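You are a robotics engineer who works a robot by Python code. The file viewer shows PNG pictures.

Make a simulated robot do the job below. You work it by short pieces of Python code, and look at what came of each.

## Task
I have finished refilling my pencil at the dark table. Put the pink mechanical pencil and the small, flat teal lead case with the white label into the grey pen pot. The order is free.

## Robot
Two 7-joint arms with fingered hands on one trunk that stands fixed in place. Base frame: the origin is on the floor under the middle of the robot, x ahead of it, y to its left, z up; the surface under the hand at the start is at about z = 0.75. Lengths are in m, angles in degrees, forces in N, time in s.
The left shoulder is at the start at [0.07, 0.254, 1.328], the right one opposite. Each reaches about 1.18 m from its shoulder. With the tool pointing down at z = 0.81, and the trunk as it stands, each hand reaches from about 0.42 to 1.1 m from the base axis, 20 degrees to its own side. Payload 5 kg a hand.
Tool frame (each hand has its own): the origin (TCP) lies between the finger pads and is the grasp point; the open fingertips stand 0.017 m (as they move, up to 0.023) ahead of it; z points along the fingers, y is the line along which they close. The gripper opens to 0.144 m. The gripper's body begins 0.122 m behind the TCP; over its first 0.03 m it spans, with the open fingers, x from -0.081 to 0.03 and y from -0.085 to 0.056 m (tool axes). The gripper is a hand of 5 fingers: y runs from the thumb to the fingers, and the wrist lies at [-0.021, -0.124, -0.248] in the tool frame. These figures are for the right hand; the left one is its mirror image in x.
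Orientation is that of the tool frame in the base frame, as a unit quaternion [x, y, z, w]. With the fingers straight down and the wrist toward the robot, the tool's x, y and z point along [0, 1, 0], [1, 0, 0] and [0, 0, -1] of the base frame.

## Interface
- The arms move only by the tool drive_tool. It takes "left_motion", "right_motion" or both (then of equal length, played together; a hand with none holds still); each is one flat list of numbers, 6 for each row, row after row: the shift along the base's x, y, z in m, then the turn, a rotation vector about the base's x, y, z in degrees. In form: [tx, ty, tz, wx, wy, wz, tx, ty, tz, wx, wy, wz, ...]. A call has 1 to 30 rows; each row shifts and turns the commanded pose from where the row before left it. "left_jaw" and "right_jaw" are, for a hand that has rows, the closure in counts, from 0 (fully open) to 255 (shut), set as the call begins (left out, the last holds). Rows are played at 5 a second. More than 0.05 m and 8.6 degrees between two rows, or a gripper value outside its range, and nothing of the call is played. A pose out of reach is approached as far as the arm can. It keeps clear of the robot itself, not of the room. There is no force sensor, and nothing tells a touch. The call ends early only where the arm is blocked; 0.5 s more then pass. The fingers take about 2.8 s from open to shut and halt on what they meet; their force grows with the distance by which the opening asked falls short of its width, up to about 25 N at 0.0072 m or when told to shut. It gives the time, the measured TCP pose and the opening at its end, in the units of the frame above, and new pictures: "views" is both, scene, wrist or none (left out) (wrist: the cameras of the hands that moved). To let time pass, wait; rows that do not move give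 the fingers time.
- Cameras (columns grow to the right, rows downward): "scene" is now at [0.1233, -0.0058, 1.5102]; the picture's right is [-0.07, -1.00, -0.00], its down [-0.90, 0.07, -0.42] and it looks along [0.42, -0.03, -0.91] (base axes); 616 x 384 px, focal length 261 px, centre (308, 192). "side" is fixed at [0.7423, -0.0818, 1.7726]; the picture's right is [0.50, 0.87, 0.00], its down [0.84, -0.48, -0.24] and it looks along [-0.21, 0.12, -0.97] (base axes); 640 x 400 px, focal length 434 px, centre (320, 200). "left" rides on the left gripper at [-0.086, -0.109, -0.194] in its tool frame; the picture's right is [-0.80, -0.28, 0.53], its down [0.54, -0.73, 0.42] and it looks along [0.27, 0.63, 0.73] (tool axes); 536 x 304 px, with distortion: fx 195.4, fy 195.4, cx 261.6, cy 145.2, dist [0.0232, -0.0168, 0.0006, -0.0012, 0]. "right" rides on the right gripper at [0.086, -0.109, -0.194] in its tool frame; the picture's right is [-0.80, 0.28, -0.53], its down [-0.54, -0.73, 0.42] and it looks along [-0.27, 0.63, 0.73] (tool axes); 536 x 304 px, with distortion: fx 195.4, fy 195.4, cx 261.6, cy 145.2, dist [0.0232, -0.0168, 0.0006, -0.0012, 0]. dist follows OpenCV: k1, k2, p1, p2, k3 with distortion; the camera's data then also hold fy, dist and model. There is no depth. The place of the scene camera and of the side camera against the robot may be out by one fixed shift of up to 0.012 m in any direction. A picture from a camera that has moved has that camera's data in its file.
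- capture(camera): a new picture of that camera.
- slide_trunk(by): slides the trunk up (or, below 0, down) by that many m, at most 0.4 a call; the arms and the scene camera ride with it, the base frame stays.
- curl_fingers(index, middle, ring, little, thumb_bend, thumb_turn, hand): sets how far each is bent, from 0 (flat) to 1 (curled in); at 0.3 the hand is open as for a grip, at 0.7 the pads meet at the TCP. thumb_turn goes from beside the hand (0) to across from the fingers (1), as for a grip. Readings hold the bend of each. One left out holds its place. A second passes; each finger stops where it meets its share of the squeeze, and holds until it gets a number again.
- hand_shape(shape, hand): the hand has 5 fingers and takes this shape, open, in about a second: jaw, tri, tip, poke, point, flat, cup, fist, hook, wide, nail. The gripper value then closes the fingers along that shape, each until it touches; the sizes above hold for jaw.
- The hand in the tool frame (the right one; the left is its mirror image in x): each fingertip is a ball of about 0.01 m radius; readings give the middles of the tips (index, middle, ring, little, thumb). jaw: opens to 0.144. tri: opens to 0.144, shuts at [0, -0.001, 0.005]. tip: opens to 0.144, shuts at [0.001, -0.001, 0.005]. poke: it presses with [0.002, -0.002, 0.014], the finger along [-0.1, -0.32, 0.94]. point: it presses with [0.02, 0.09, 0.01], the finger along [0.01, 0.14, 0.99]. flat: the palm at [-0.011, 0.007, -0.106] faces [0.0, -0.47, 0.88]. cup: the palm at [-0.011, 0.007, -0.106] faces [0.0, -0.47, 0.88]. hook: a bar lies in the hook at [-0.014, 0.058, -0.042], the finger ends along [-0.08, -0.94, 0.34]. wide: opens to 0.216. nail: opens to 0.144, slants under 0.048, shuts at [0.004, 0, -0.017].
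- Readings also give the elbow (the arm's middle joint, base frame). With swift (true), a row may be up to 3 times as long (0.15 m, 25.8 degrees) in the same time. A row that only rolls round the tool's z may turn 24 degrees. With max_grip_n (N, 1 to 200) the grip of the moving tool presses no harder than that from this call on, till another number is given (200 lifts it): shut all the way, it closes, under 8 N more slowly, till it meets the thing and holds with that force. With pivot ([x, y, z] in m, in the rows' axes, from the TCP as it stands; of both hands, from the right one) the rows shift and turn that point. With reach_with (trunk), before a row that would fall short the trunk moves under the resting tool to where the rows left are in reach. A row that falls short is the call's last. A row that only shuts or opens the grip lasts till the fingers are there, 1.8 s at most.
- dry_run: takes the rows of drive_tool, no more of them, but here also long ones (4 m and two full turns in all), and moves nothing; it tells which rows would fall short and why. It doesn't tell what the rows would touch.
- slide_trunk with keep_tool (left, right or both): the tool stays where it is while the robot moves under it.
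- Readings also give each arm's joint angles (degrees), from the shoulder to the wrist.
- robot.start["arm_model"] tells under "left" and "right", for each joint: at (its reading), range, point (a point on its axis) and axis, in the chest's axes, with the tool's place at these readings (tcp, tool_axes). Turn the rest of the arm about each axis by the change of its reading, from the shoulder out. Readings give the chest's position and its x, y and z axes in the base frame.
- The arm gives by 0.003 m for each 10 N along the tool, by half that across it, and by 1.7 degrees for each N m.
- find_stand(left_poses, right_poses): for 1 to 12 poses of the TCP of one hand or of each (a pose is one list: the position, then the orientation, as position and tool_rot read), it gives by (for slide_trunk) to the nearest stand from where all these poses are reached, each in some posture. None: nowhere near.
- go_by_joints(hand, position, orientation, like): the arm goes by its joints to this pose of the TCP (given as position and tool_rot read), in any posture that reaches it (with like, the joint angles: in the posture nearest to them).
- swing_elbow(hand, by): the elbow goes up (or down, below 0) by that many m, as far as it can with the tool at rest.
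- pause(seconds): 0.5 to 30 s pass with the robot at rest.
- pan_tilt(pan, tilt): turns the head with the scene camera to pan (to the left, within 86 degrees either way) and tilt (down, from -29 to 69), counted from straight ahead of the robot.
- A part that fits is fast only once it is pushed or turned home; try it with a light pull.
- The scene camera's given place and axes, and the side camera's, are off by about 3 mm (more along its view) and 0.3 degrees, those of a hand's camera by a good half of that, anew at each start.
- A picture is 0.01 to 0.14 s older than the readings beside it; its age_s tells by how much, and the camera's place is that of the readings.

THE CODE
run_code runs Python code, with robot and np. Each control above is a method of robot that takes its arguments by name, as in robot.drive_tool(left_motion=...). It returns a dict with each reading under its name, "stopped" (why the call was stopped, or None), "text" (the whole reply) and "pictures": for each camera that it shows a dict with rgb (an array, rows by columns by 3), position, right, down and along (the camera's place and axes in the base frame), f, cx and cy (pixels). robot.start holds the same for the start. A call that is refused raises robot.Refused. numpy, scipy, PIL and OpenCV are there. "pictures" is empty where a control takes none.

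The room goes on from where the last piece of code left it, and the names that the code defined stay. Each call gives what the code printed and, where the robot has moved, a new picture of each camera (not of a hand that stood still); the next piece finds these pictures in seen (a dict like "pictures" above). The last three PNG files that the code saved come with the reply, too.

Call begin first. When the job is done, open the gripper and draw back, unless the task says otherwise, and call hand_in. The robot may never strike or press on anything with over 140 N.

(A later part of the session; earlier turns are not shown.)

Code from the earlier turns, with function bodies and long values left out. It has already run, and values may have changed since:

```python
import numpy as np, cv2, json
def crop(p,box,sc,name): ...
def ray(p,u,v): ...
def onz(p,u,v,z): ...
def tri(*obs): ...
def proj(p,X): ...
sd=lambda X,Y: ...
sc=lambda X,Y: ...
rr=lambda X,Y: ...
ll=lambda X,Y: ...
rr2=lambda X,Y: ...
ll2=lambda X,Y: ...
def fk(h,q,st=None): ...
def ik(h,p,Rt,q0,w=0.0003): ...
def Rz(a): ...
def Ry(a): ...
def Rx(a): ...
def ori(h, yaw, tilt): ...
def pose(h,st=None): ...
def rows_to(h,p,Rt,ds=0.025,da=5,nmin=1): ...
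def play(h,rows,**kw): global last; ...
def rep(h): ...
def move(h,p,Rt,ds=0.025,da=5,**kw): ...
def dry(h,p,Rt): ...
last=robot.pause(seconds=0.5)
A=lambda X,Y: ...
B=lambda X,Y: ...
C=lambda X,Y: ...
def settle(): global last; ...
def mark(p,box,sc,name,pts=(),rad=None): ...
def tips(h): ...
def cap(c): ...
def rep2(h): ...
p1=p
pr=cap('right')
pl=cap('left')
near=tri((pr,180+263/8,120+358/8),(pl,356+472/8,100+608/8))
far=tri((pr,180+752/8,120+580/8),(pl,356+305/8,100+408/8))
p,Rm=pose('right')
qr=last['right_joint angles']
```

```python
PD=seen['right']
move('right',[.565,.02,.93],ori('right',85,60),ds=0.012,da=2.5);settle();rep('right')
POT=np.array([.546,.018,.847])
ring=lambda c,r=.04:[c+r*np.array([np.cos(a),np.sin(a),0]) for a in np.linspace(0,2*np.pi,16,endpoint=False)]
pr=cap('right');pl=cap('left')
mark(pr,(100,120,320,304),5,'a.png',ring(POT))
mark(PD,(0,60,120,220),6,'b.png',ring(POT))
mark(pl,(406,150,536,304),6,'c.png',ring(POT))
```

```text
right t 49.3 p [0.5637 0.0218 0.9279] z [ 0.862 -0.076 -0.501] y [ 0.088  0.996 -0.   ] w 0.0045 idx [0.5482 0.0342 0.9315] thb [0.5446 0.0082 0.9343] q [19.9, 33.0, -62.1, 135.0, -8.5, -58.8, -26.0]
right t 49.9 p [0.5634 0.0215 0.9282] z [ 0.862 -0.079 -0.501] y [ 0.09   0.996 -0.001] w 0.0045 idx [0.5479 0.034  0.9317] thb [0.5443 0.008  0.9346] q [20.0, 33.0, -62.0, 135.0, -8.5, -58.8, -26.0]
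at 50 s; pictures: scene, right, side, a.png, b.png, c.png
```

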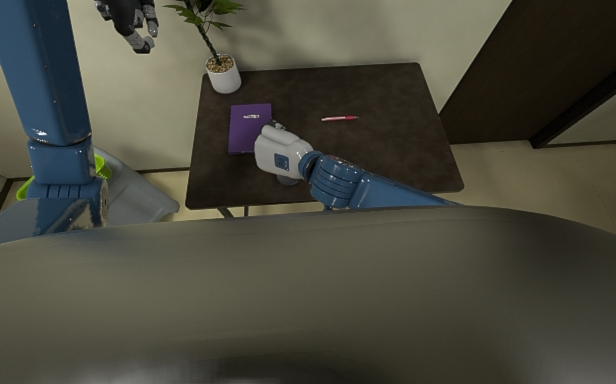

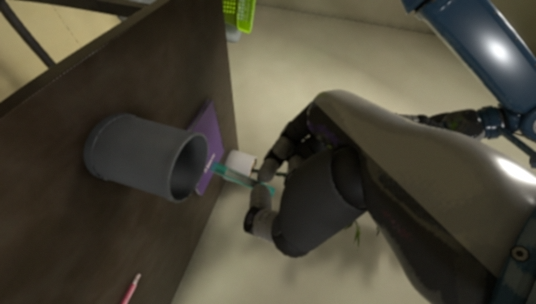

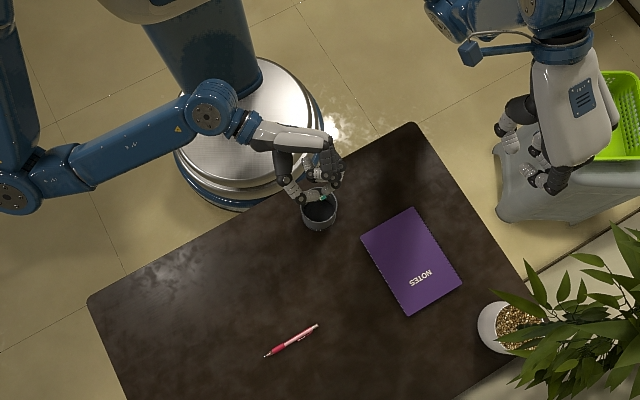

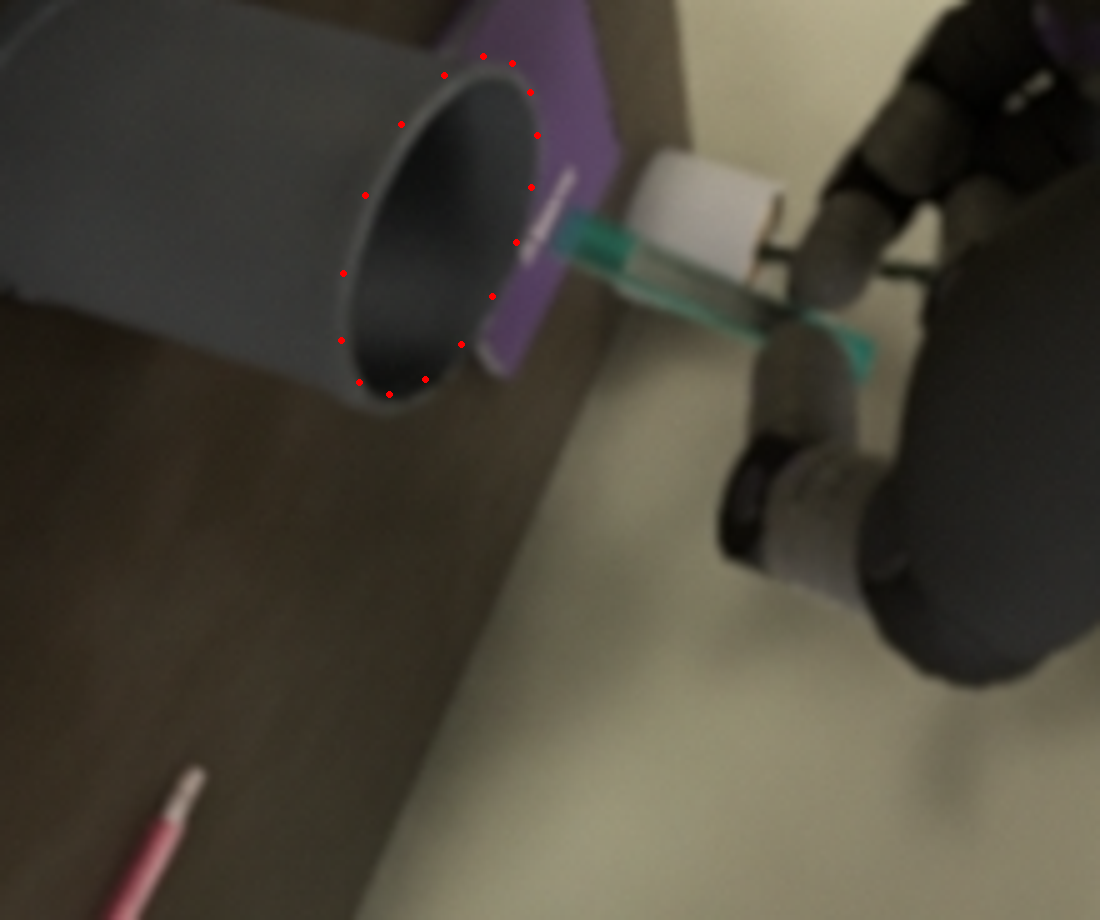

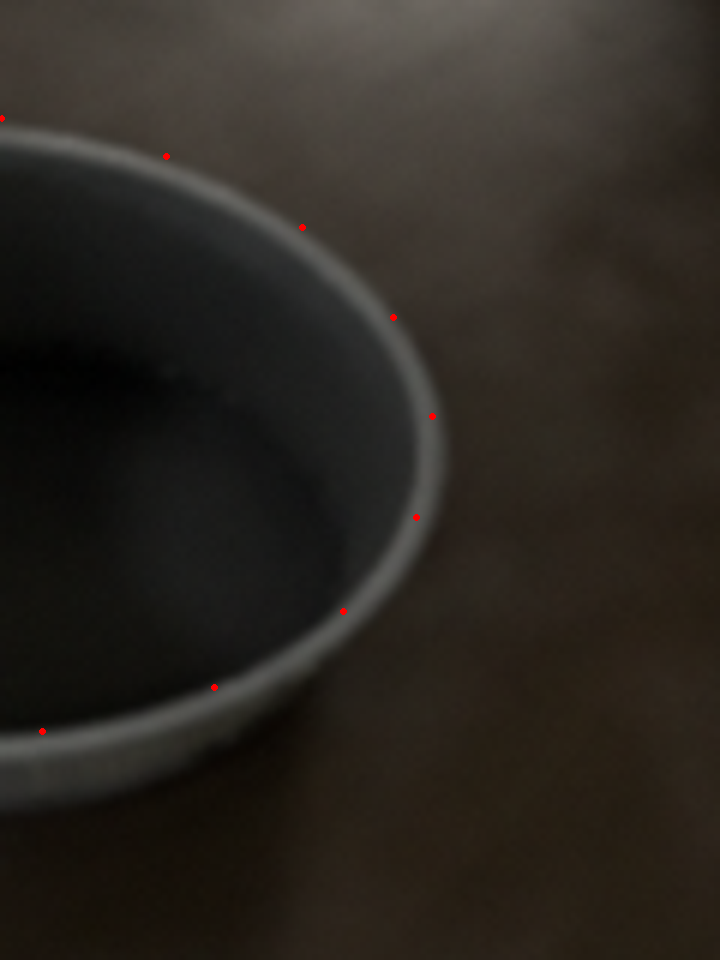

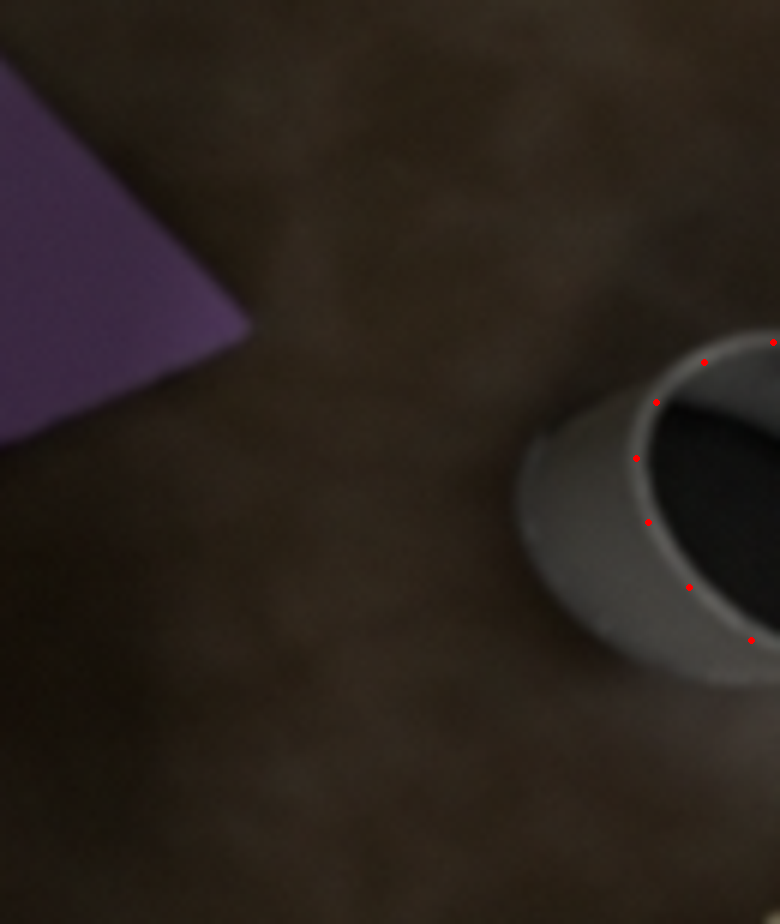

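```python
POT=np.array([.547,.0155,.847])
move('right',[.563,.015,.875],ori('right',85,60),ds=0.008,da=2.5);settle();rep('right')
pr=cap('right')
mark(pr,(140,100,360,284),5,'a.png',ring(POT))
```

```text
right t 51.8 p [0.5647 0.0145 0.8767] z [ 0.867 -0.072 -0.493] y [ 0.081  0.997 -0.004] w 0.0045 idx [0.5491 0.0268 0.8801] thb [5.457e-01 8.000e-04 8.830e-01] q [16.1, 34.5, -62.3, 130.3, -13.0, -51.1, -24.4]
right t 52.4 p [0.5647 0.0146 0.8769] z [ 0.866 -0.07  -0.495] y [ 0.08   0.997 -0.002] w 0.0045 idx [0.5491 0.0269 0.8803] thb [0.5457 0.0009 0.8832] q [16.2, 34.5, -62.3, 130.3, -12.9, -51.2, -24.4]
at 52 s; pictures: scene, right, side, a.png
```

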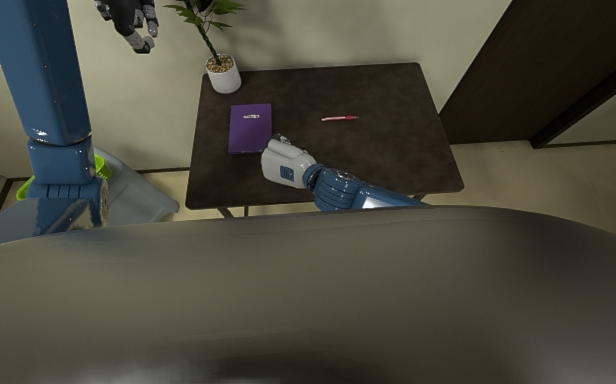

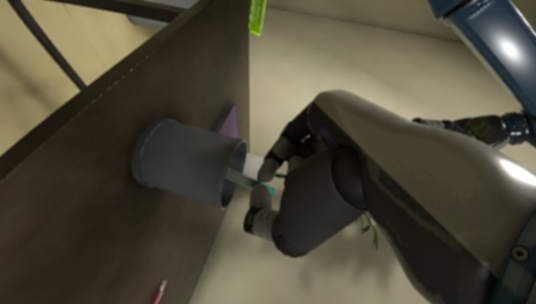

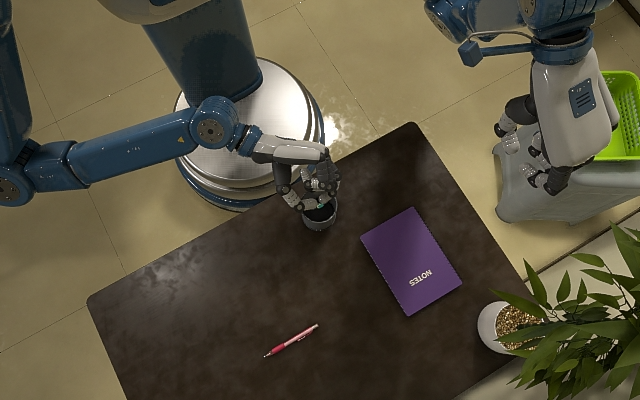

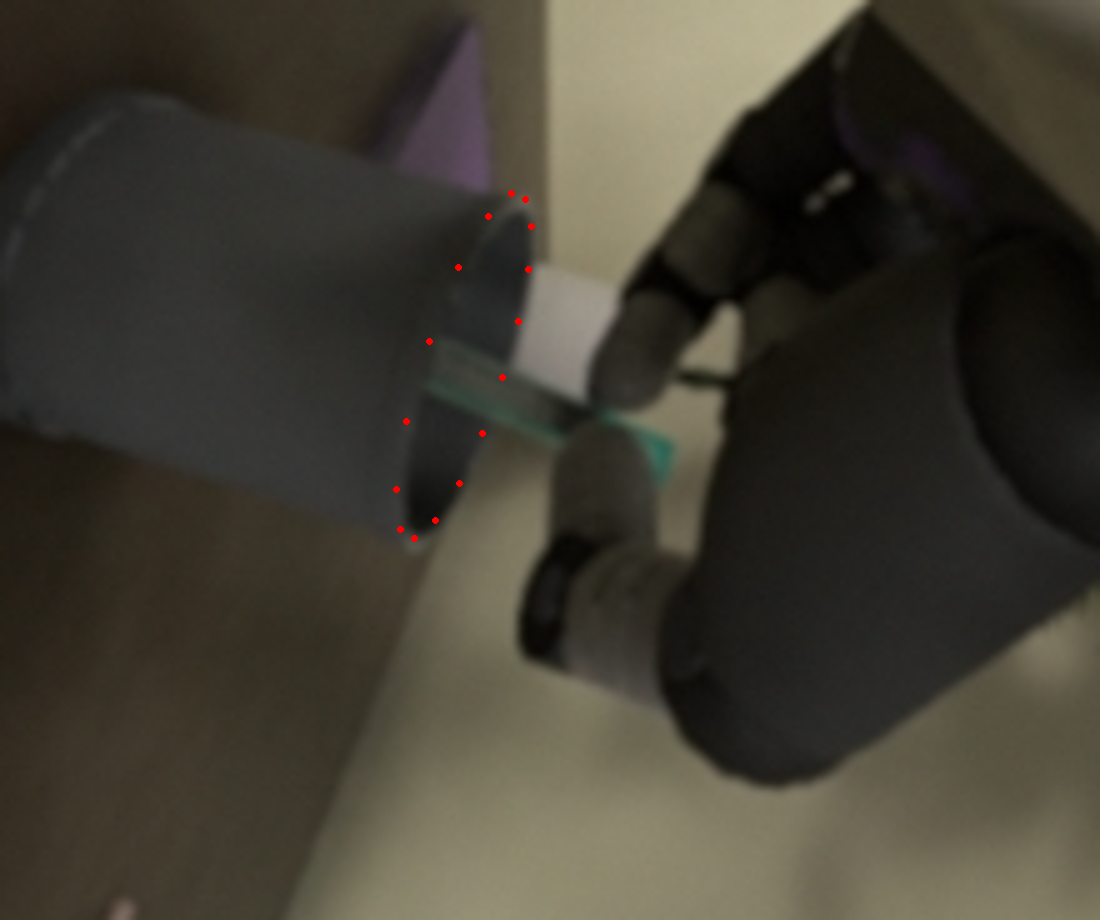

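```python
play('right',[[0,0,-0.005,0,0,0]]*3);settle();rep('right')
mark(cap('right'),(140,100,360,284),4,'a.png')
play('right',[[0]*6]*5,jaw=205);settle();rep('right')
mark(cap('right'),(140,100,360,284),4,'b.png')
```

```text
right t 53.9 p [0.564  0.0145 0.8615] z [ 0.867 -0.07  -0.494] y [ 0.08   0.997 -0.002] w 0.0045 idx [0.5484 0.0268 0.8649] thb [5.450e-01 8.000e-04 8.678e-01] q [15.4, 34.7, -62.9, 128.9, -14.6, -49.5, -23.2]
right t 56.6 p [0.564  0.0145 0.8615] z [ 0.867 -0.07  -0.494] y [ 0.08   0.997 -0.002] w 0.0279 idx [0.5499 0.0402 0.8667] thb [ 0.5455 -0.0104  0.8669] q [15.4, 34.7, -62.9, 128.9, -14.6, -49.5, -23.2]
at 57 s; pictures: scene, right, side, a.png, b.png
```

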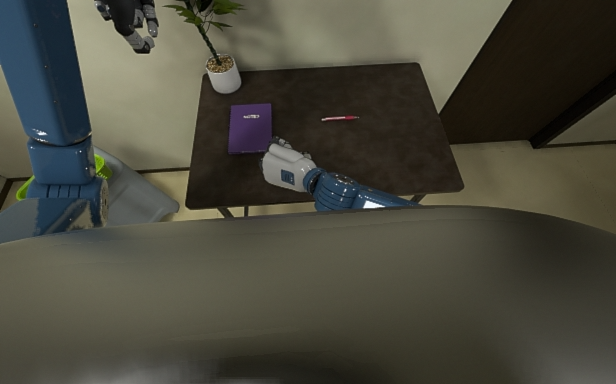

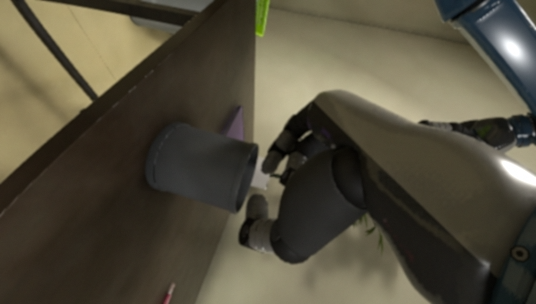

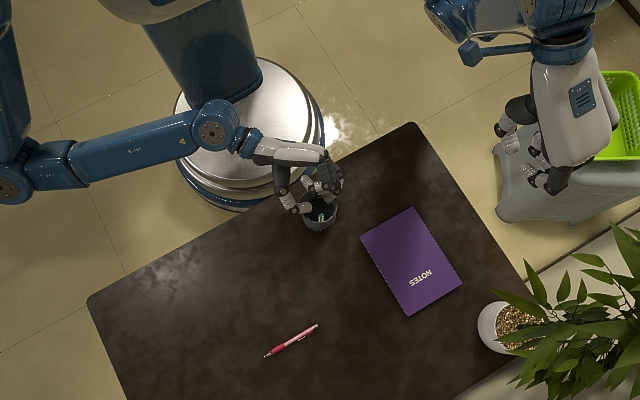

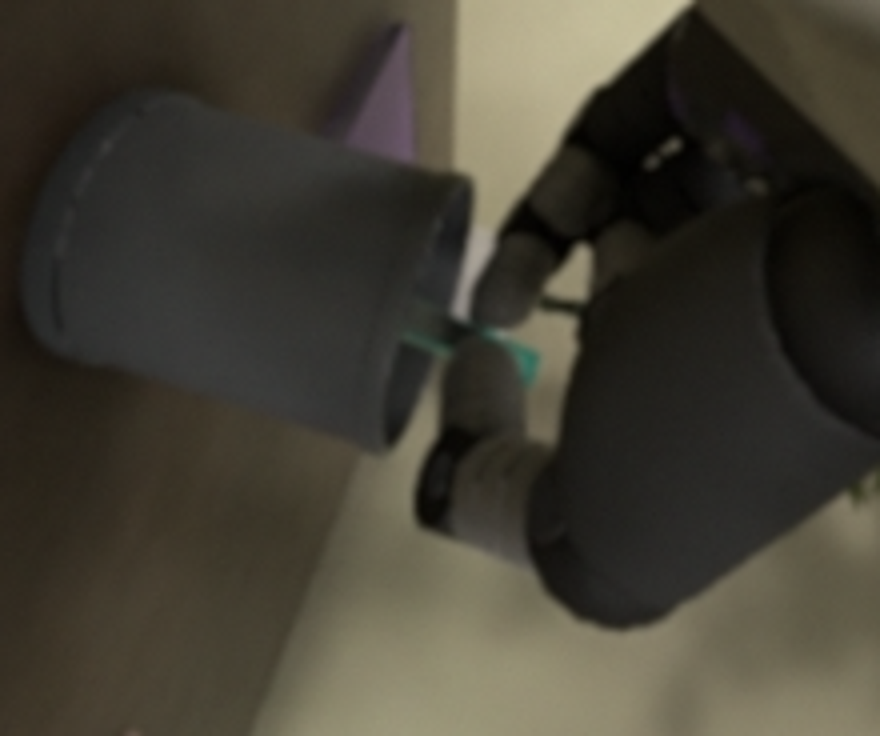

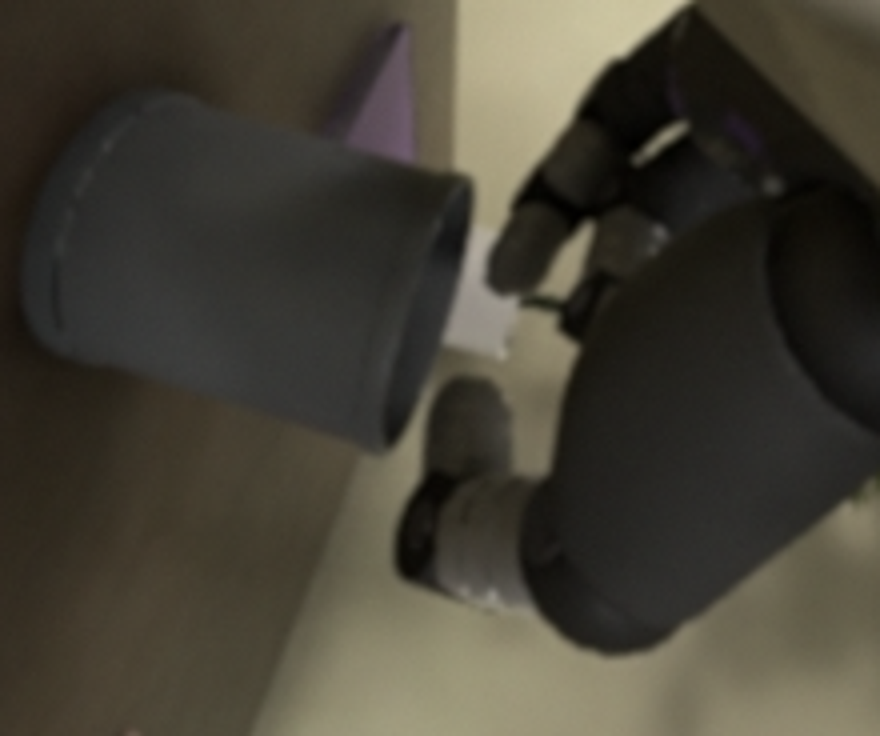

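```python
move('right',[.58,.01,.97],ori('right',85,55),ds=0.015)
move('right',[.70,-.20,.95],ori('right',30,0),ds=0.025,da=5)
move('right',[.72,-.28,.85],ori('right',0,0));settle();rep('right')
PE=cap('right')
crop(PE,(60,40,300,220),5,'a.png')
crop(cap('side'),(280,170,360,250),10,'b.png')
```

```text
right t 58.7 p [0.5798 0.0091 0.9695] z [ 0.818 -0.07  -0.571] y [ 0.084  0.996 -0.001] w 0.028 idx [0.5663 0.0348 0.9762] thb [ 0.5618 -0.0158  0.9763] q [26.9, 33.9, -59.2, 137.5, 4.7, -65.0, -26.0]
right t 62.5 p [ 0.6992 -0.1996  0.9508] z [-0.008  0.002 -1.   ] y [ 0.87   0.494 -0.006] w 0.028 idx [ 0.719  -0.1846  0.9673] thb [ 0.6747 -0.2096  0.9679] q [29.4, 35.1, -25.3, 115.1, 44.0, -84.3, 9.7]
right t 64.2 p [ 0.7206 -0.2828  0.8494] z [-0.001  0.01  -1.   ] y [ 1.     0.001 -0.001] w 0.028 idx [ 0.7451 -0.2795  0.866 ] thb [ 0.6943 -0.2795  0.8664] q [19.0, 33.4, -21.9, 110.7, 22.3, -79.8, 29.8]
right t 64.8 p [ 0.7207 -0.2828  0.8497] z [-0.001  0.004 -1.   ] y [ 1.     0.    -0.001] w 0.028 idx [ 0.7452 -0.2795  0.8663] thb [ 0.6944 -0.2794  0.8667] q [19.1, 33.4, -22.0, 110.8, 22.1, -79.9, 29.8]
at 65 s; pictures: scene, right, side, a.png, b.png
```

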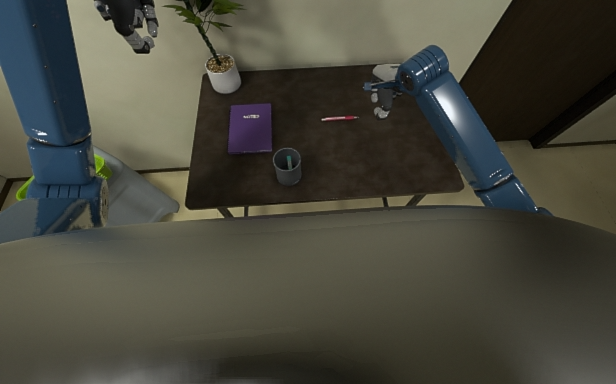

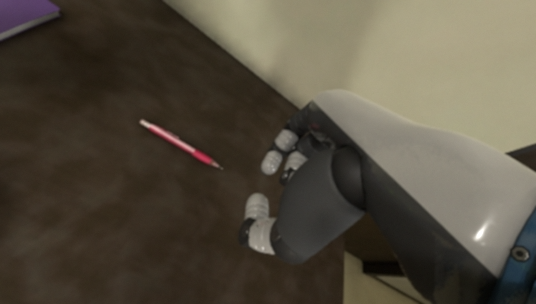

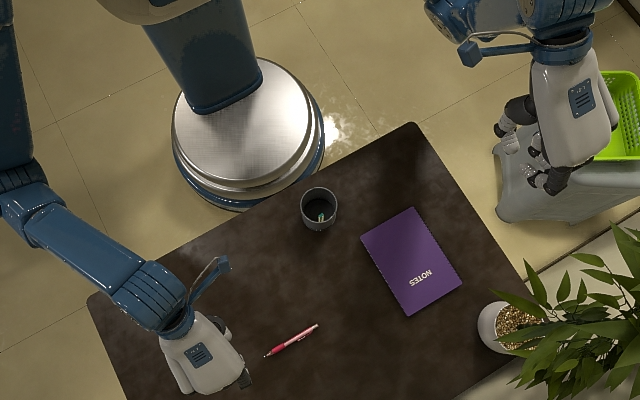

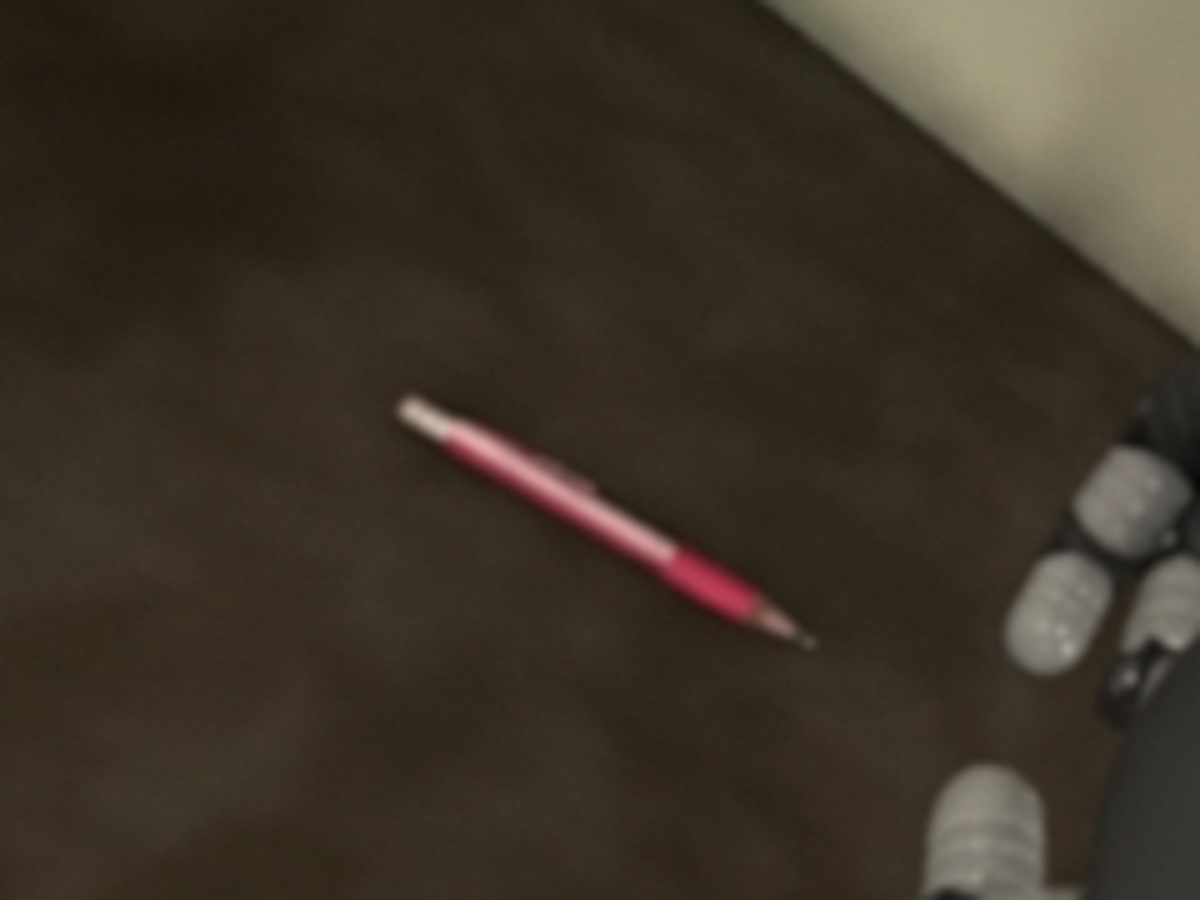

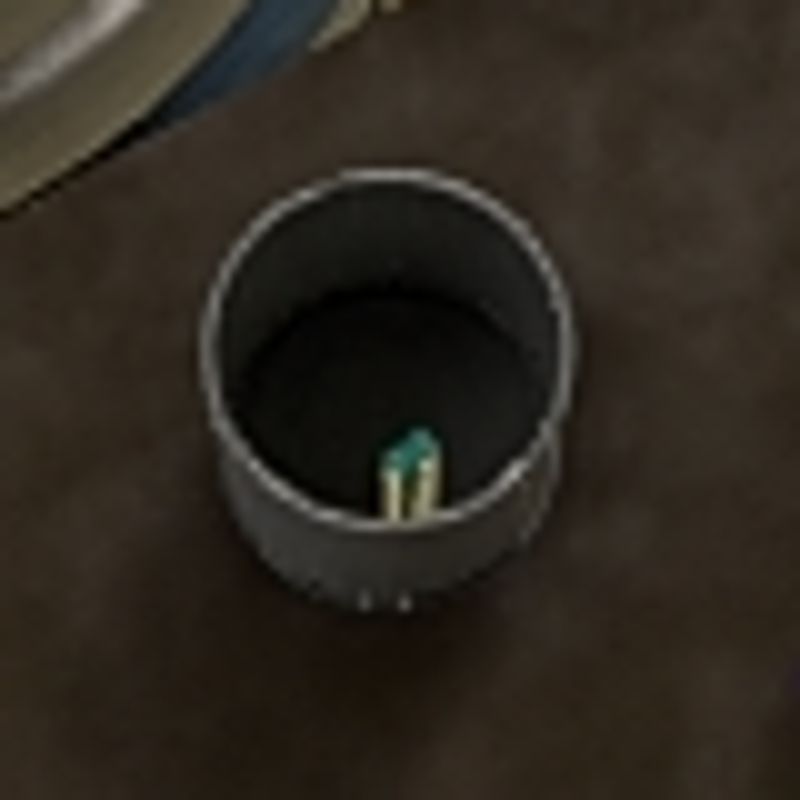

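```python
E=lambda X,Y:(PE,60+X/5,40+Y/5)
print('end',tri(E(402,406),ll2(886,237)),'grip',tri(E(671,562),ll2(1091,123)))
for n,XY in [('end',(402,406)),('grip',(671,562)),('tip',(816,645)),('clipend',(598,492))]: print(n,onz(*E(*XY),0.755).round(4))
move('right',[.62,-.46,1.0],ori('right',0,0))
dry('left',[.72,-.10,.88],ori('left',0,0))
move('left',[.70,.10,1.05],ori('left',0,0),jaw=212)
move('left',[.73,-.10,.85],ori('left',0,0));settle();rep('left')
PF=cap('left')
crop(PF,(236,40,476,220),5,'a.png')
```

```text
end (array([ 0.7694, -0.1099,  0.7548]), [0.0006, 0.0006]) grip (array([ 0.7678, -0.1972,  0.758 ]), [0.0002, 0.0002])
end [ 0.7686 -0.1099  0.755 ]
grip [ 0.7696 -0.1972  0.755 ]
tip [ 0.7706 -0.2507  0.755 ]
clipend [ 0.7776 -0.1671  0.755 ]
right t 67.4 p [ 0.619  -0.4603  1.    ] z [ 0.01  -0.001 -1.   ] y [1.   0.   0.01] w 0.028 idx [ 0.6433 -0.4569  1.0168] thb [ 0.5925 -0.4568  1.0166] q [5.1, 54.7, 5.1, 124.7, 47.5, -83.4, 25.0]
every row is in reach
left fingertips at the last pose, as now bent (base frame): [[0.74, -0.102, 0.895], [0.715, -0.086, 0.946], [0.711, -0.063, 0.958], [0.709, -0.046, 0.966], [0.701, -0.101, 0.897]]
left t 69.7 p [0.7004 0.1016 1.0508] z [-0.003  0.003 -1.   ] y [ 1.    -0.001 -0.003] w 0.0235 idx [0.7228 0.0979 1.0667] thb [0.6772 0.0988 1.0694] q [45.3, 23.9, -39.1, 118.9, 24.9, -108.4, 47.4]
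left t 72.6 p [ 0.7301 -0.0999  0.8498] z [-0.001 -0.001 -1.   ] y [ 1.    -0.    -0.001] w 0.0235 idx [ 0.7525 -0.1035  0.8658] thb [ 0.7069 -0.1027  0.8683] q [40.3, 7.1, -56.4, 94.2, 6.6, -89.9, 56.5]
left t 73.2 p [ 0.7301 -0.1002  0.8499] z [ 0.    -0.003 -1.   ] y [1. 0. 0.] w 0.0235 idx [ 0.7525 -0.1038  0.8659] thb [ 0.7069 -0.1029  0.8684] q [40.3, 7.1, -56.3, 94.2, 6.5, -89.8, 56.6]
at 73 s; pictures: scene, right, left, side, a.png
```

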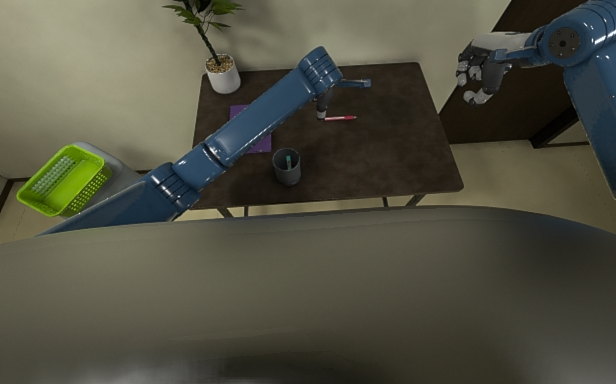

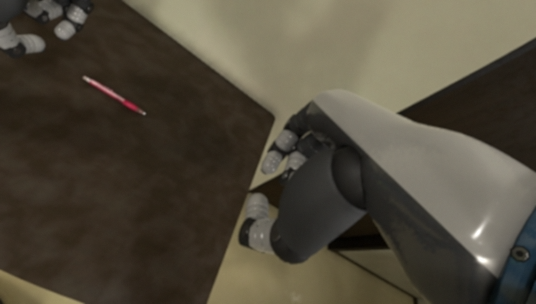

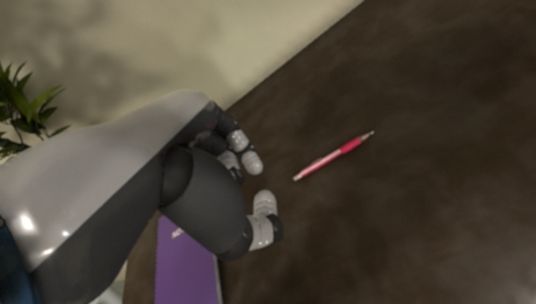

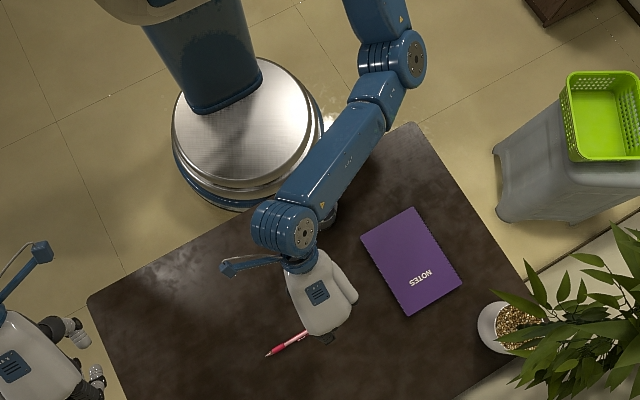

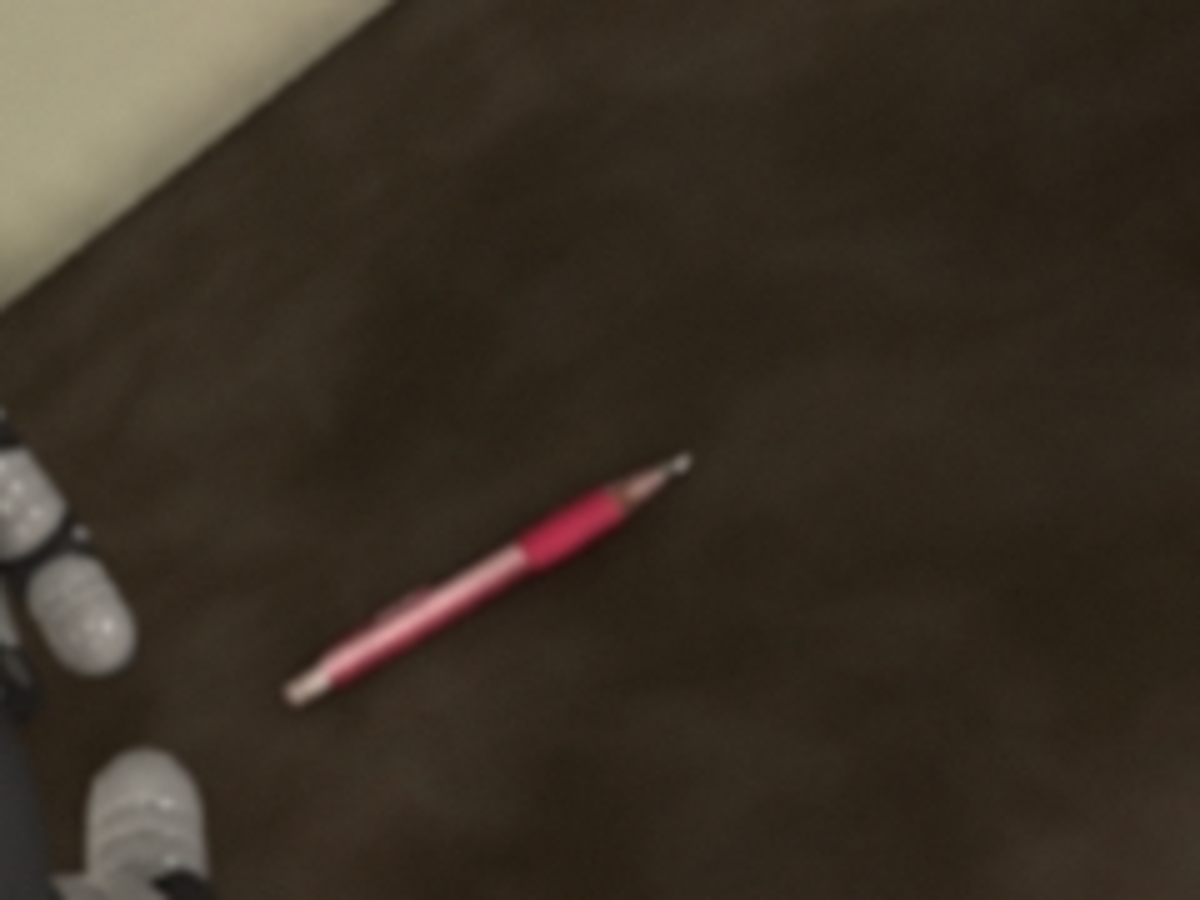

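```python
F=lambda X,Y:(PF,236+X/5,40+Y/5)
for n,XY in [('end',(287,696)),('grip',(526,557)),('tip',(690,458)),('clipend',(430,587))]: print(n,onz(*F(*XY),0.755).round(4))
print(tri(F(287,696),E(402,406)),tri(F(526,557),E(671,562)),tri(F(690,458),E(816,645)))
move('left',[.7695,-.1745,.79],ori('left',0,0),ds=0.015);settle();rep('left')
move('left',[.7695,-.1745,.762],ori('left',0,0),ds=0.007);settle();rep2('left');print(last['left_elbow'])
PEN=[[.7688,-.11,.755],[.7696,-.1972,.755],[.7704,-.2507,.755]]
mark(cap('left'),(210,100,370,250),7,'a.png',list(tips('left'))+PEN,[.01,.01,0,0,0])
```

```text
end [ 0.7695 -0.1105  0.755 ]
grip [ 0.769  -0.1975  0.755 ]
tip [ 0.7698 -0.2507  0.755 ]
clipend [ 0.777  -0.1684  0.755 ]
(array([ 0.7687, -0.1105,  0.7558]), [0.0005, 0.0005]) (array([ 0.7639, -0.1971,  0.7653]), [0.0001, 0.0001]) (array([ 0.7651, -0.2487,  0.7646]), [0.0002, 0.0002])
left t 75.2 p [ 0.7697 -0.1742  0.7874] z [ 0.    -0.003 -1.   ] y [1. 0. 0.] w 0.0235 idx [ 0.7921 -0.1778  0.8034] thb [ 0.7465 -0.1769  0.8059] q [44.4, -1.0, -62.2, 75.3, 6.0, -79.4, 61.1]
left t 75.8 p [ 0.77   -0.1744  0.7871] z [ 0.    -0.003 -1.   ] y [1. 0. 0.] w 0.0235 idx [ 0.7924 -0.178   0.8031] thb [ 0.7468 -0.1771  0.8056] q [44.3, -1.0, -62.2, 75.3, 6.0, -79.3, 61.1]
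left t 77.4 p [ 0.7705 -0.1745  0.7636] z [ 0.    -0.003 -1.   ] y [1. 0. 0.] w 0.0235 idx [ 0.7929 -0.1781  0.7796] thb [ 0.7473 -0.1772  0.7821] q [43.3, -1.4, -62.5, 72.8, 5.0, -76.7, 61.5]
left t 78.0 p [ 0.7705 -0.1744  0.7636] z [ 0.    -0.003 -1.   ] y [1. 0. 0.] w 0.0235 idx [ 0.7929 -0.178   0.7796] thb [ 0.7473 -0.1771  0.7821] q [43.3, -1.4, -62.5, 72.8, 5.0, -76.7, 61.5]
   fk [ 0.7679 -0.174   0.7678] [-0.0036, 0.0224, -0.016] [-0.0028, -0.0232, -0.0185] [0.72, 0.93, 0.95, 0.96, 0.48, 1.0] [0.0071, -0.004, 1.3279]
[0.4045, 0.2075, 0.9998]
at 78 s; pictures: scene, left, side, a.png
```

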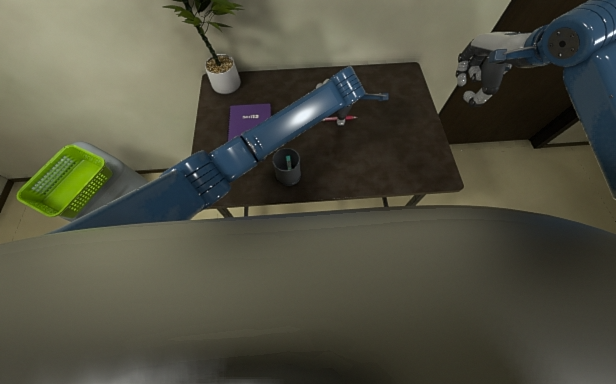

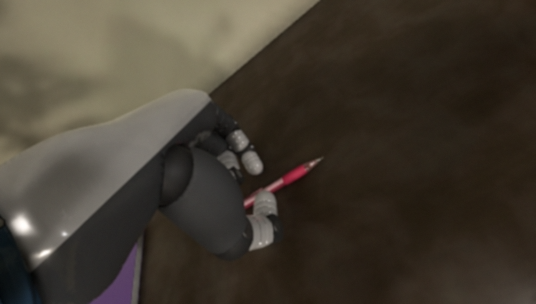

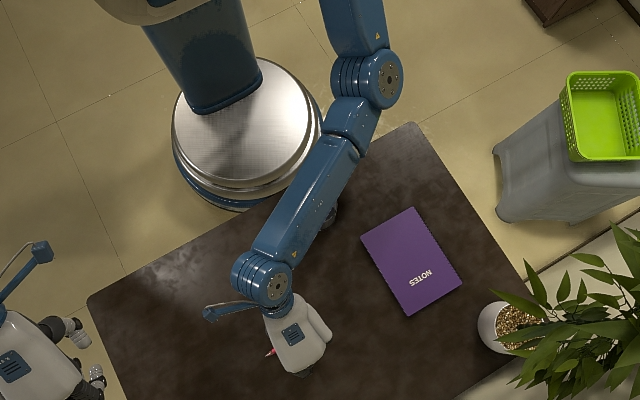

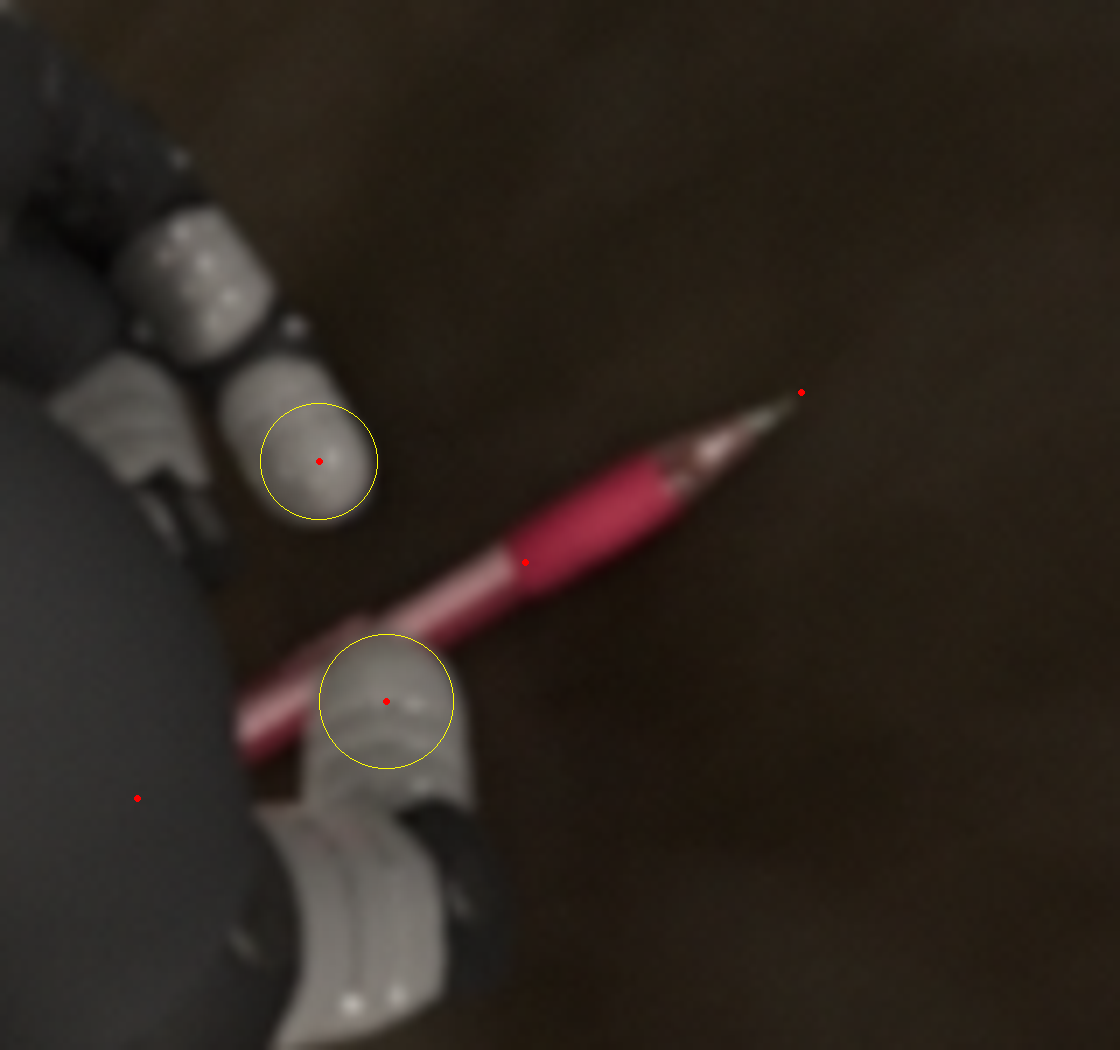

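```python
play('left',[[-0.0005,-0.0005,-0.005,0,0,0]]*2);settle();rep2('left')
for i in range(4):
    play('left',[[0,0,-0.002,0,0,0]]);settle();rep2('left')
mark(cap('left'),(210,100,370,250),7,'a.png',list(tips('left'))+PEN,[.01,.01,0,0,0])
```

```text
left t 79.5 p [ 0.7699 -0.176   0.7535] z [ 0.  0. -1.] y [1. 0. 0.] w 0.0235 idx [ 0.7923 -0.1796  0.7695] thb [ 0.7467 -0.1788  0.772 ] q [44.3, -1.0, -65.0, 71.9, 6.2, -75.8, 63.4]
   fk [ 0.7666 -0.1749  0.7585] [-0.0036, 0.0224, -0.016] [-0.0028, -0.0232, -0.0185] [0.72, 0.93, 0.95, 0.96, 0.48, 1.0] [0.0071, -0.004, 1.3278]
left t 80.7 p [ 0.7686 -0.1741  0.7522] z [-0.001  0.001 -1.   ] y [ 1.     0.    -0.001] w 0.0235 idx [ 0.791  -0.1777  0.7682] thb [ 0.7454 -0.1769  0.7707] q [44.2, -1.0, -65.0, 71.9, 6.1, -75.7, 63.5]
   fk [ 0.7662 -0.1752  0.7576] [-0.0036, 0.0224, -0.016] [-0.0028, -0.0232, -0.0185] [0.72, 0.93, 0.95, 0.96, 0.48, 1.0] [0.0071, -0.004, 1.3278]
left t 81.7 p [ 0.7689 -0.1739  0.752 ] z [-0.001  0.001 -1.   ] y [ 1.     0.    -0.001] w 0.0235 idx [ 0.7913 -0.1775  0.768 ] thb [ 0.7457 -0.1767  0.7705] q [44.1, -0.9, -65.0, 71.9, 6.1, -75.6, 63.5]
   fk [ 0.7659 -0.1741  0.756 ] [-0.0036, 0.0224, -0.016] [-0.0028, -0.0232, -0.0185] [0.72, 0.93, 0.95, 0.96, 0.48, 1.0] [0.0071, -0.004, 1.3278]
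left t 82.8 p [ 0.7697 -0.1745  0.7477] z [-0.001  0.001 -1.   ] y [ 1.     0.    -0.001] w 0.0235 idx [ 0.7921 -0.1781  0.7637] thb [ 0.7465 -0.1773  0.7662] q [44.0, -1.0, -65.1, 71.5, 5.9, -75.3, 63.5]
   fk [ 0.7661 -0.1739  0.7527] [-0.0036, 0.0224, -0.016] [-0.0028, -0.0232, -0.0185] [0.72, 0.93, 0.95, 0.96, 0.48, 1.0] [0.0071, -0.004, 1.3278]
left t 84.1 p [ 0.7696 -0.1752  0.7466] z [ 0.  0. -1.] y [1. 0. 0.] w 0.0235 idx [ 0.792  -0.1788  0.7626] thb [ 0.7464 -0.178   0.7651] q [43.9, -1.1, -65.1, 71.3, 5.8, -75.1, 63.5]
   fk [ 0.7658 -0.1748  0.751 ] [-0.0036, 0.0224, -0.016] [-0.0028, -0.0232, -0.0185] [0.72, 0.93, 0.95, 0.96, 0.48, 1.0] [0.0071, -0.004, 1.3278]
at 84 s; pictures: scene, left, side, a.png
```

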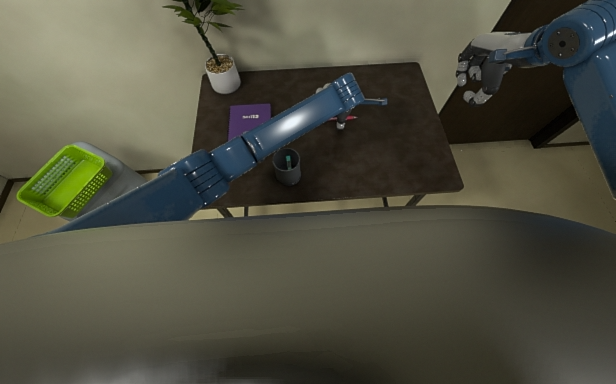

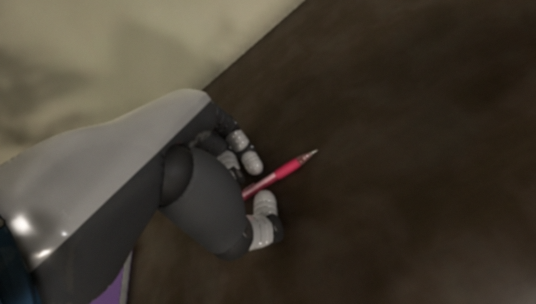

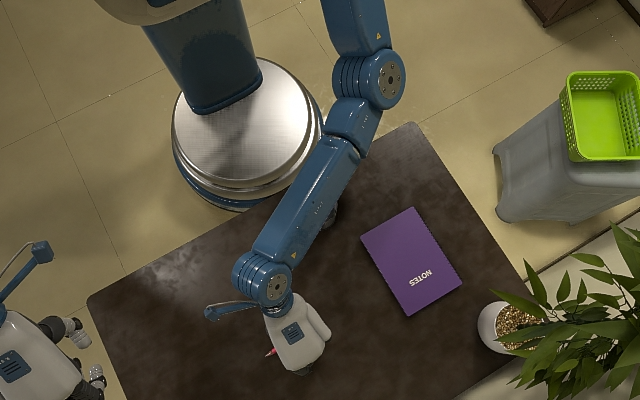

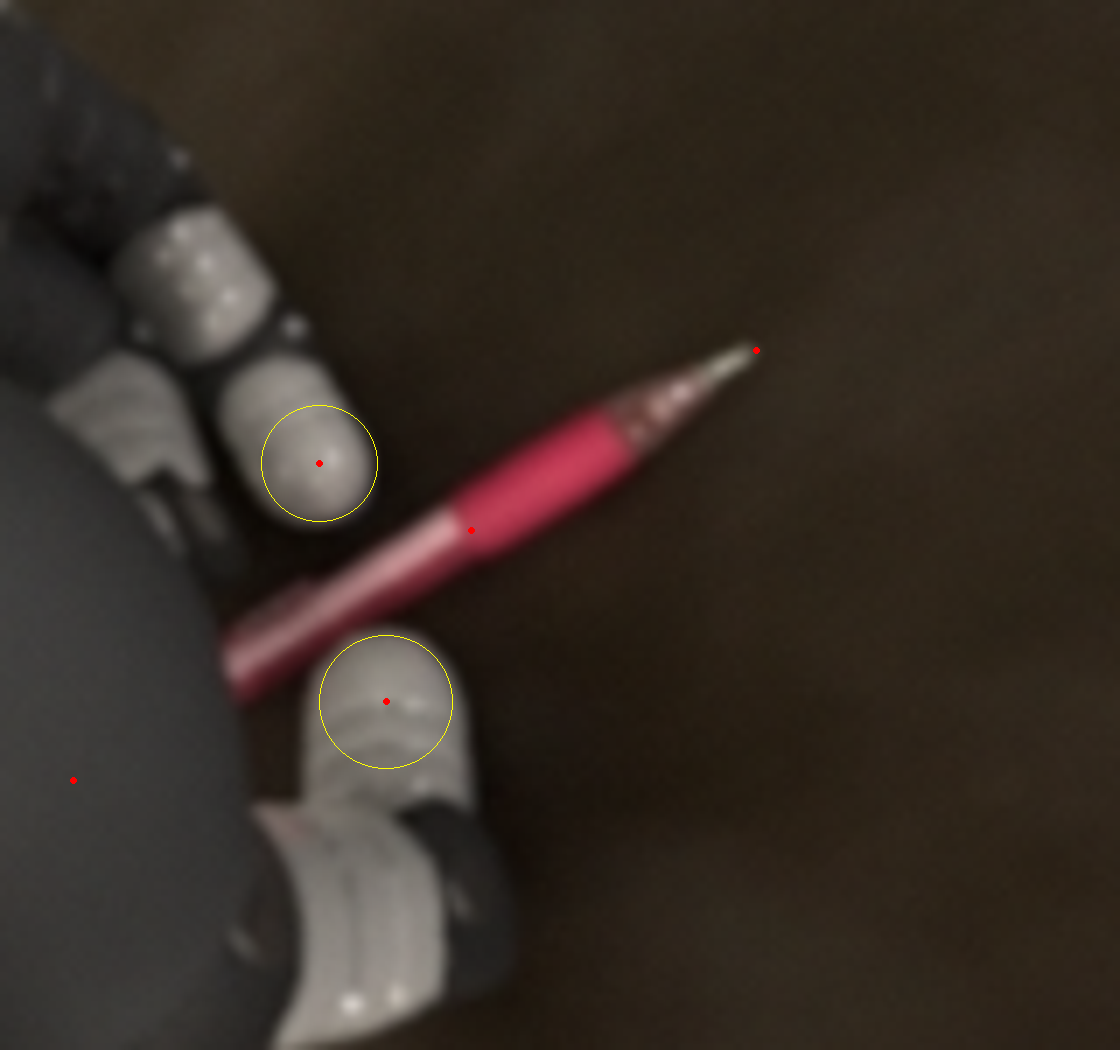

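```python
for i in range(2):
    play('left',[[0,0,-0.0015,0,0,0]]);settle();rep2('left')
```

```text
left t 85.1 p [ 0.7704 -0.1754  0.7453] z [-0.001  0.001 -1.   ] y [ 1.     0.    -0.001] w 0.0239 idx [ 0.7936 -0.1784  0.7615] thb [ 0.7472 -0.1782  0.7638] q [44.0, -1.2, -65.1, 70.9, 5.8, -74.8, 63.5]
   fk [ 0.7677 -0.1749  0.7503] [-0.003, 0.0232, -0.0162] [-0.0028, -0.0232, -0.0185] [0.72, 0.93, 0.95, 0.96, 0.48, 1.0] [0.0071, -0.004, 1.3278]
left t 86.2 p [ 0.7695 -0.1752  0.7431] z [ 0.004  0.001 -1.   ] y [ 1.    -0.     0.004] w 0.0243 idx [ 0.7926 -0.1782  0.7594] thb [ 0.7462 -0.178   0.7615] q [43.8, -1.1, -65.1, 71.0, 5.6, -74.6, 63.6]
   fk [ 0.7669 -0.1744  0.7489] [-0.003, 0.0232, -0.0162] [-0.0028, -0.0232, -0.0185] [0.72, 0.93, 0.95, 0.96, 0.48, 1.0] [0.0068, -0.0039, 1.3278]
at 86 s; pictures: scene, side
```

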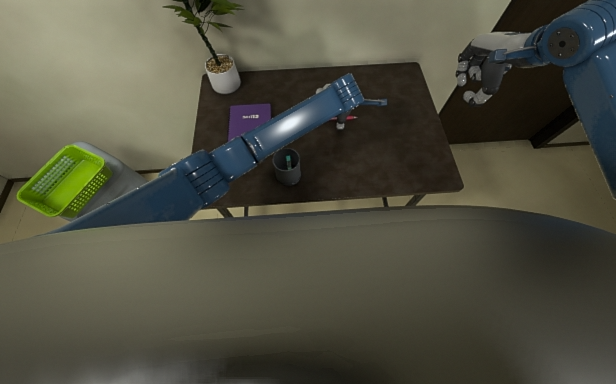

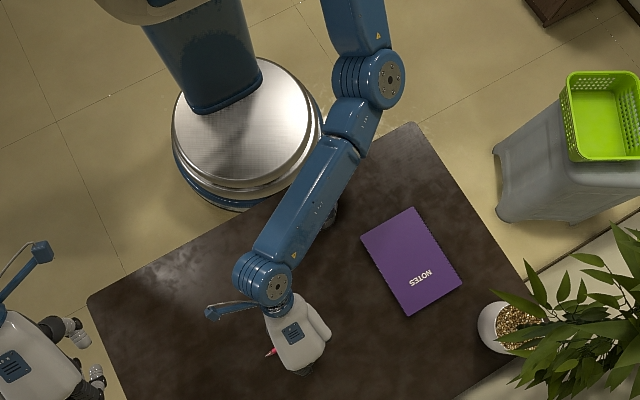

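```python
play('left',[[0]*6]*8,jaw=255,max_grip_n=5);settle();rep2('left')
mark(cap('left'),(210,100,370,250),6,'a.png',list(tips('left'))+PEN,[.01,.01,0,0,0])
play('left',[[0,0,0.004,0,0,0]]*2+[[0,0,0.008,0,0,0]]*2);settle();rep2('left')
mark(cap('left'),(210,100,370,250),6,'b.png',list(tips('left'))+PEN,[.01,.01,0,0,0])
crop(cap('right'),(30,20,190,160),6,'c.png')
```

```text
left t 89.6 p [ 0.7701 -0.1754  0.7434] z [-0.001 -0.001 -1.   ] y [ 1.    -0.    -0.001] w 0.004 idx [ 0.7797 -0.1802  0.7597] thb [ 0.7564 -0.1779  0.7616] q [43.8, -1.2, -65.1, 70.8, 5.7, -74.7, 63.6]
   fk [ 0.7664 -0.1744  0.7477] [-0.0048, 0.0096, -0.0163] [-0.0025, -0.0137, -0.0182] [0.75, 1.0, 1.0, 1.0, 0.54, 1.0] [0.0069, -0.0039, 1.3278]
left t 91.3 p [ 0.7694 -0.1751  0.7669] z [-0.001  0.001 -1.   ] y [ 1.     0.    -0.001] w 0.0032 idx [ 0.779  -0.1799  0.7832] thb [ 0.756  -0.1779  0.7851] q [44.4, -0.8, -64.2, 73.6, 6.3, -77.5, 62.8]
   fk [ 0.7651 -0.1742  0.7723] [-0.0048, 0.0096, -0.0163] [-0.0028, -0.0134, -0.0182] [0.75, 1.0, 1.0, 1.0, 0.54, 1.0] [0.0071, -0.004, 1.3278]
at 91 s; pictures: scene, left, side, a.png, b.png, c.png
```

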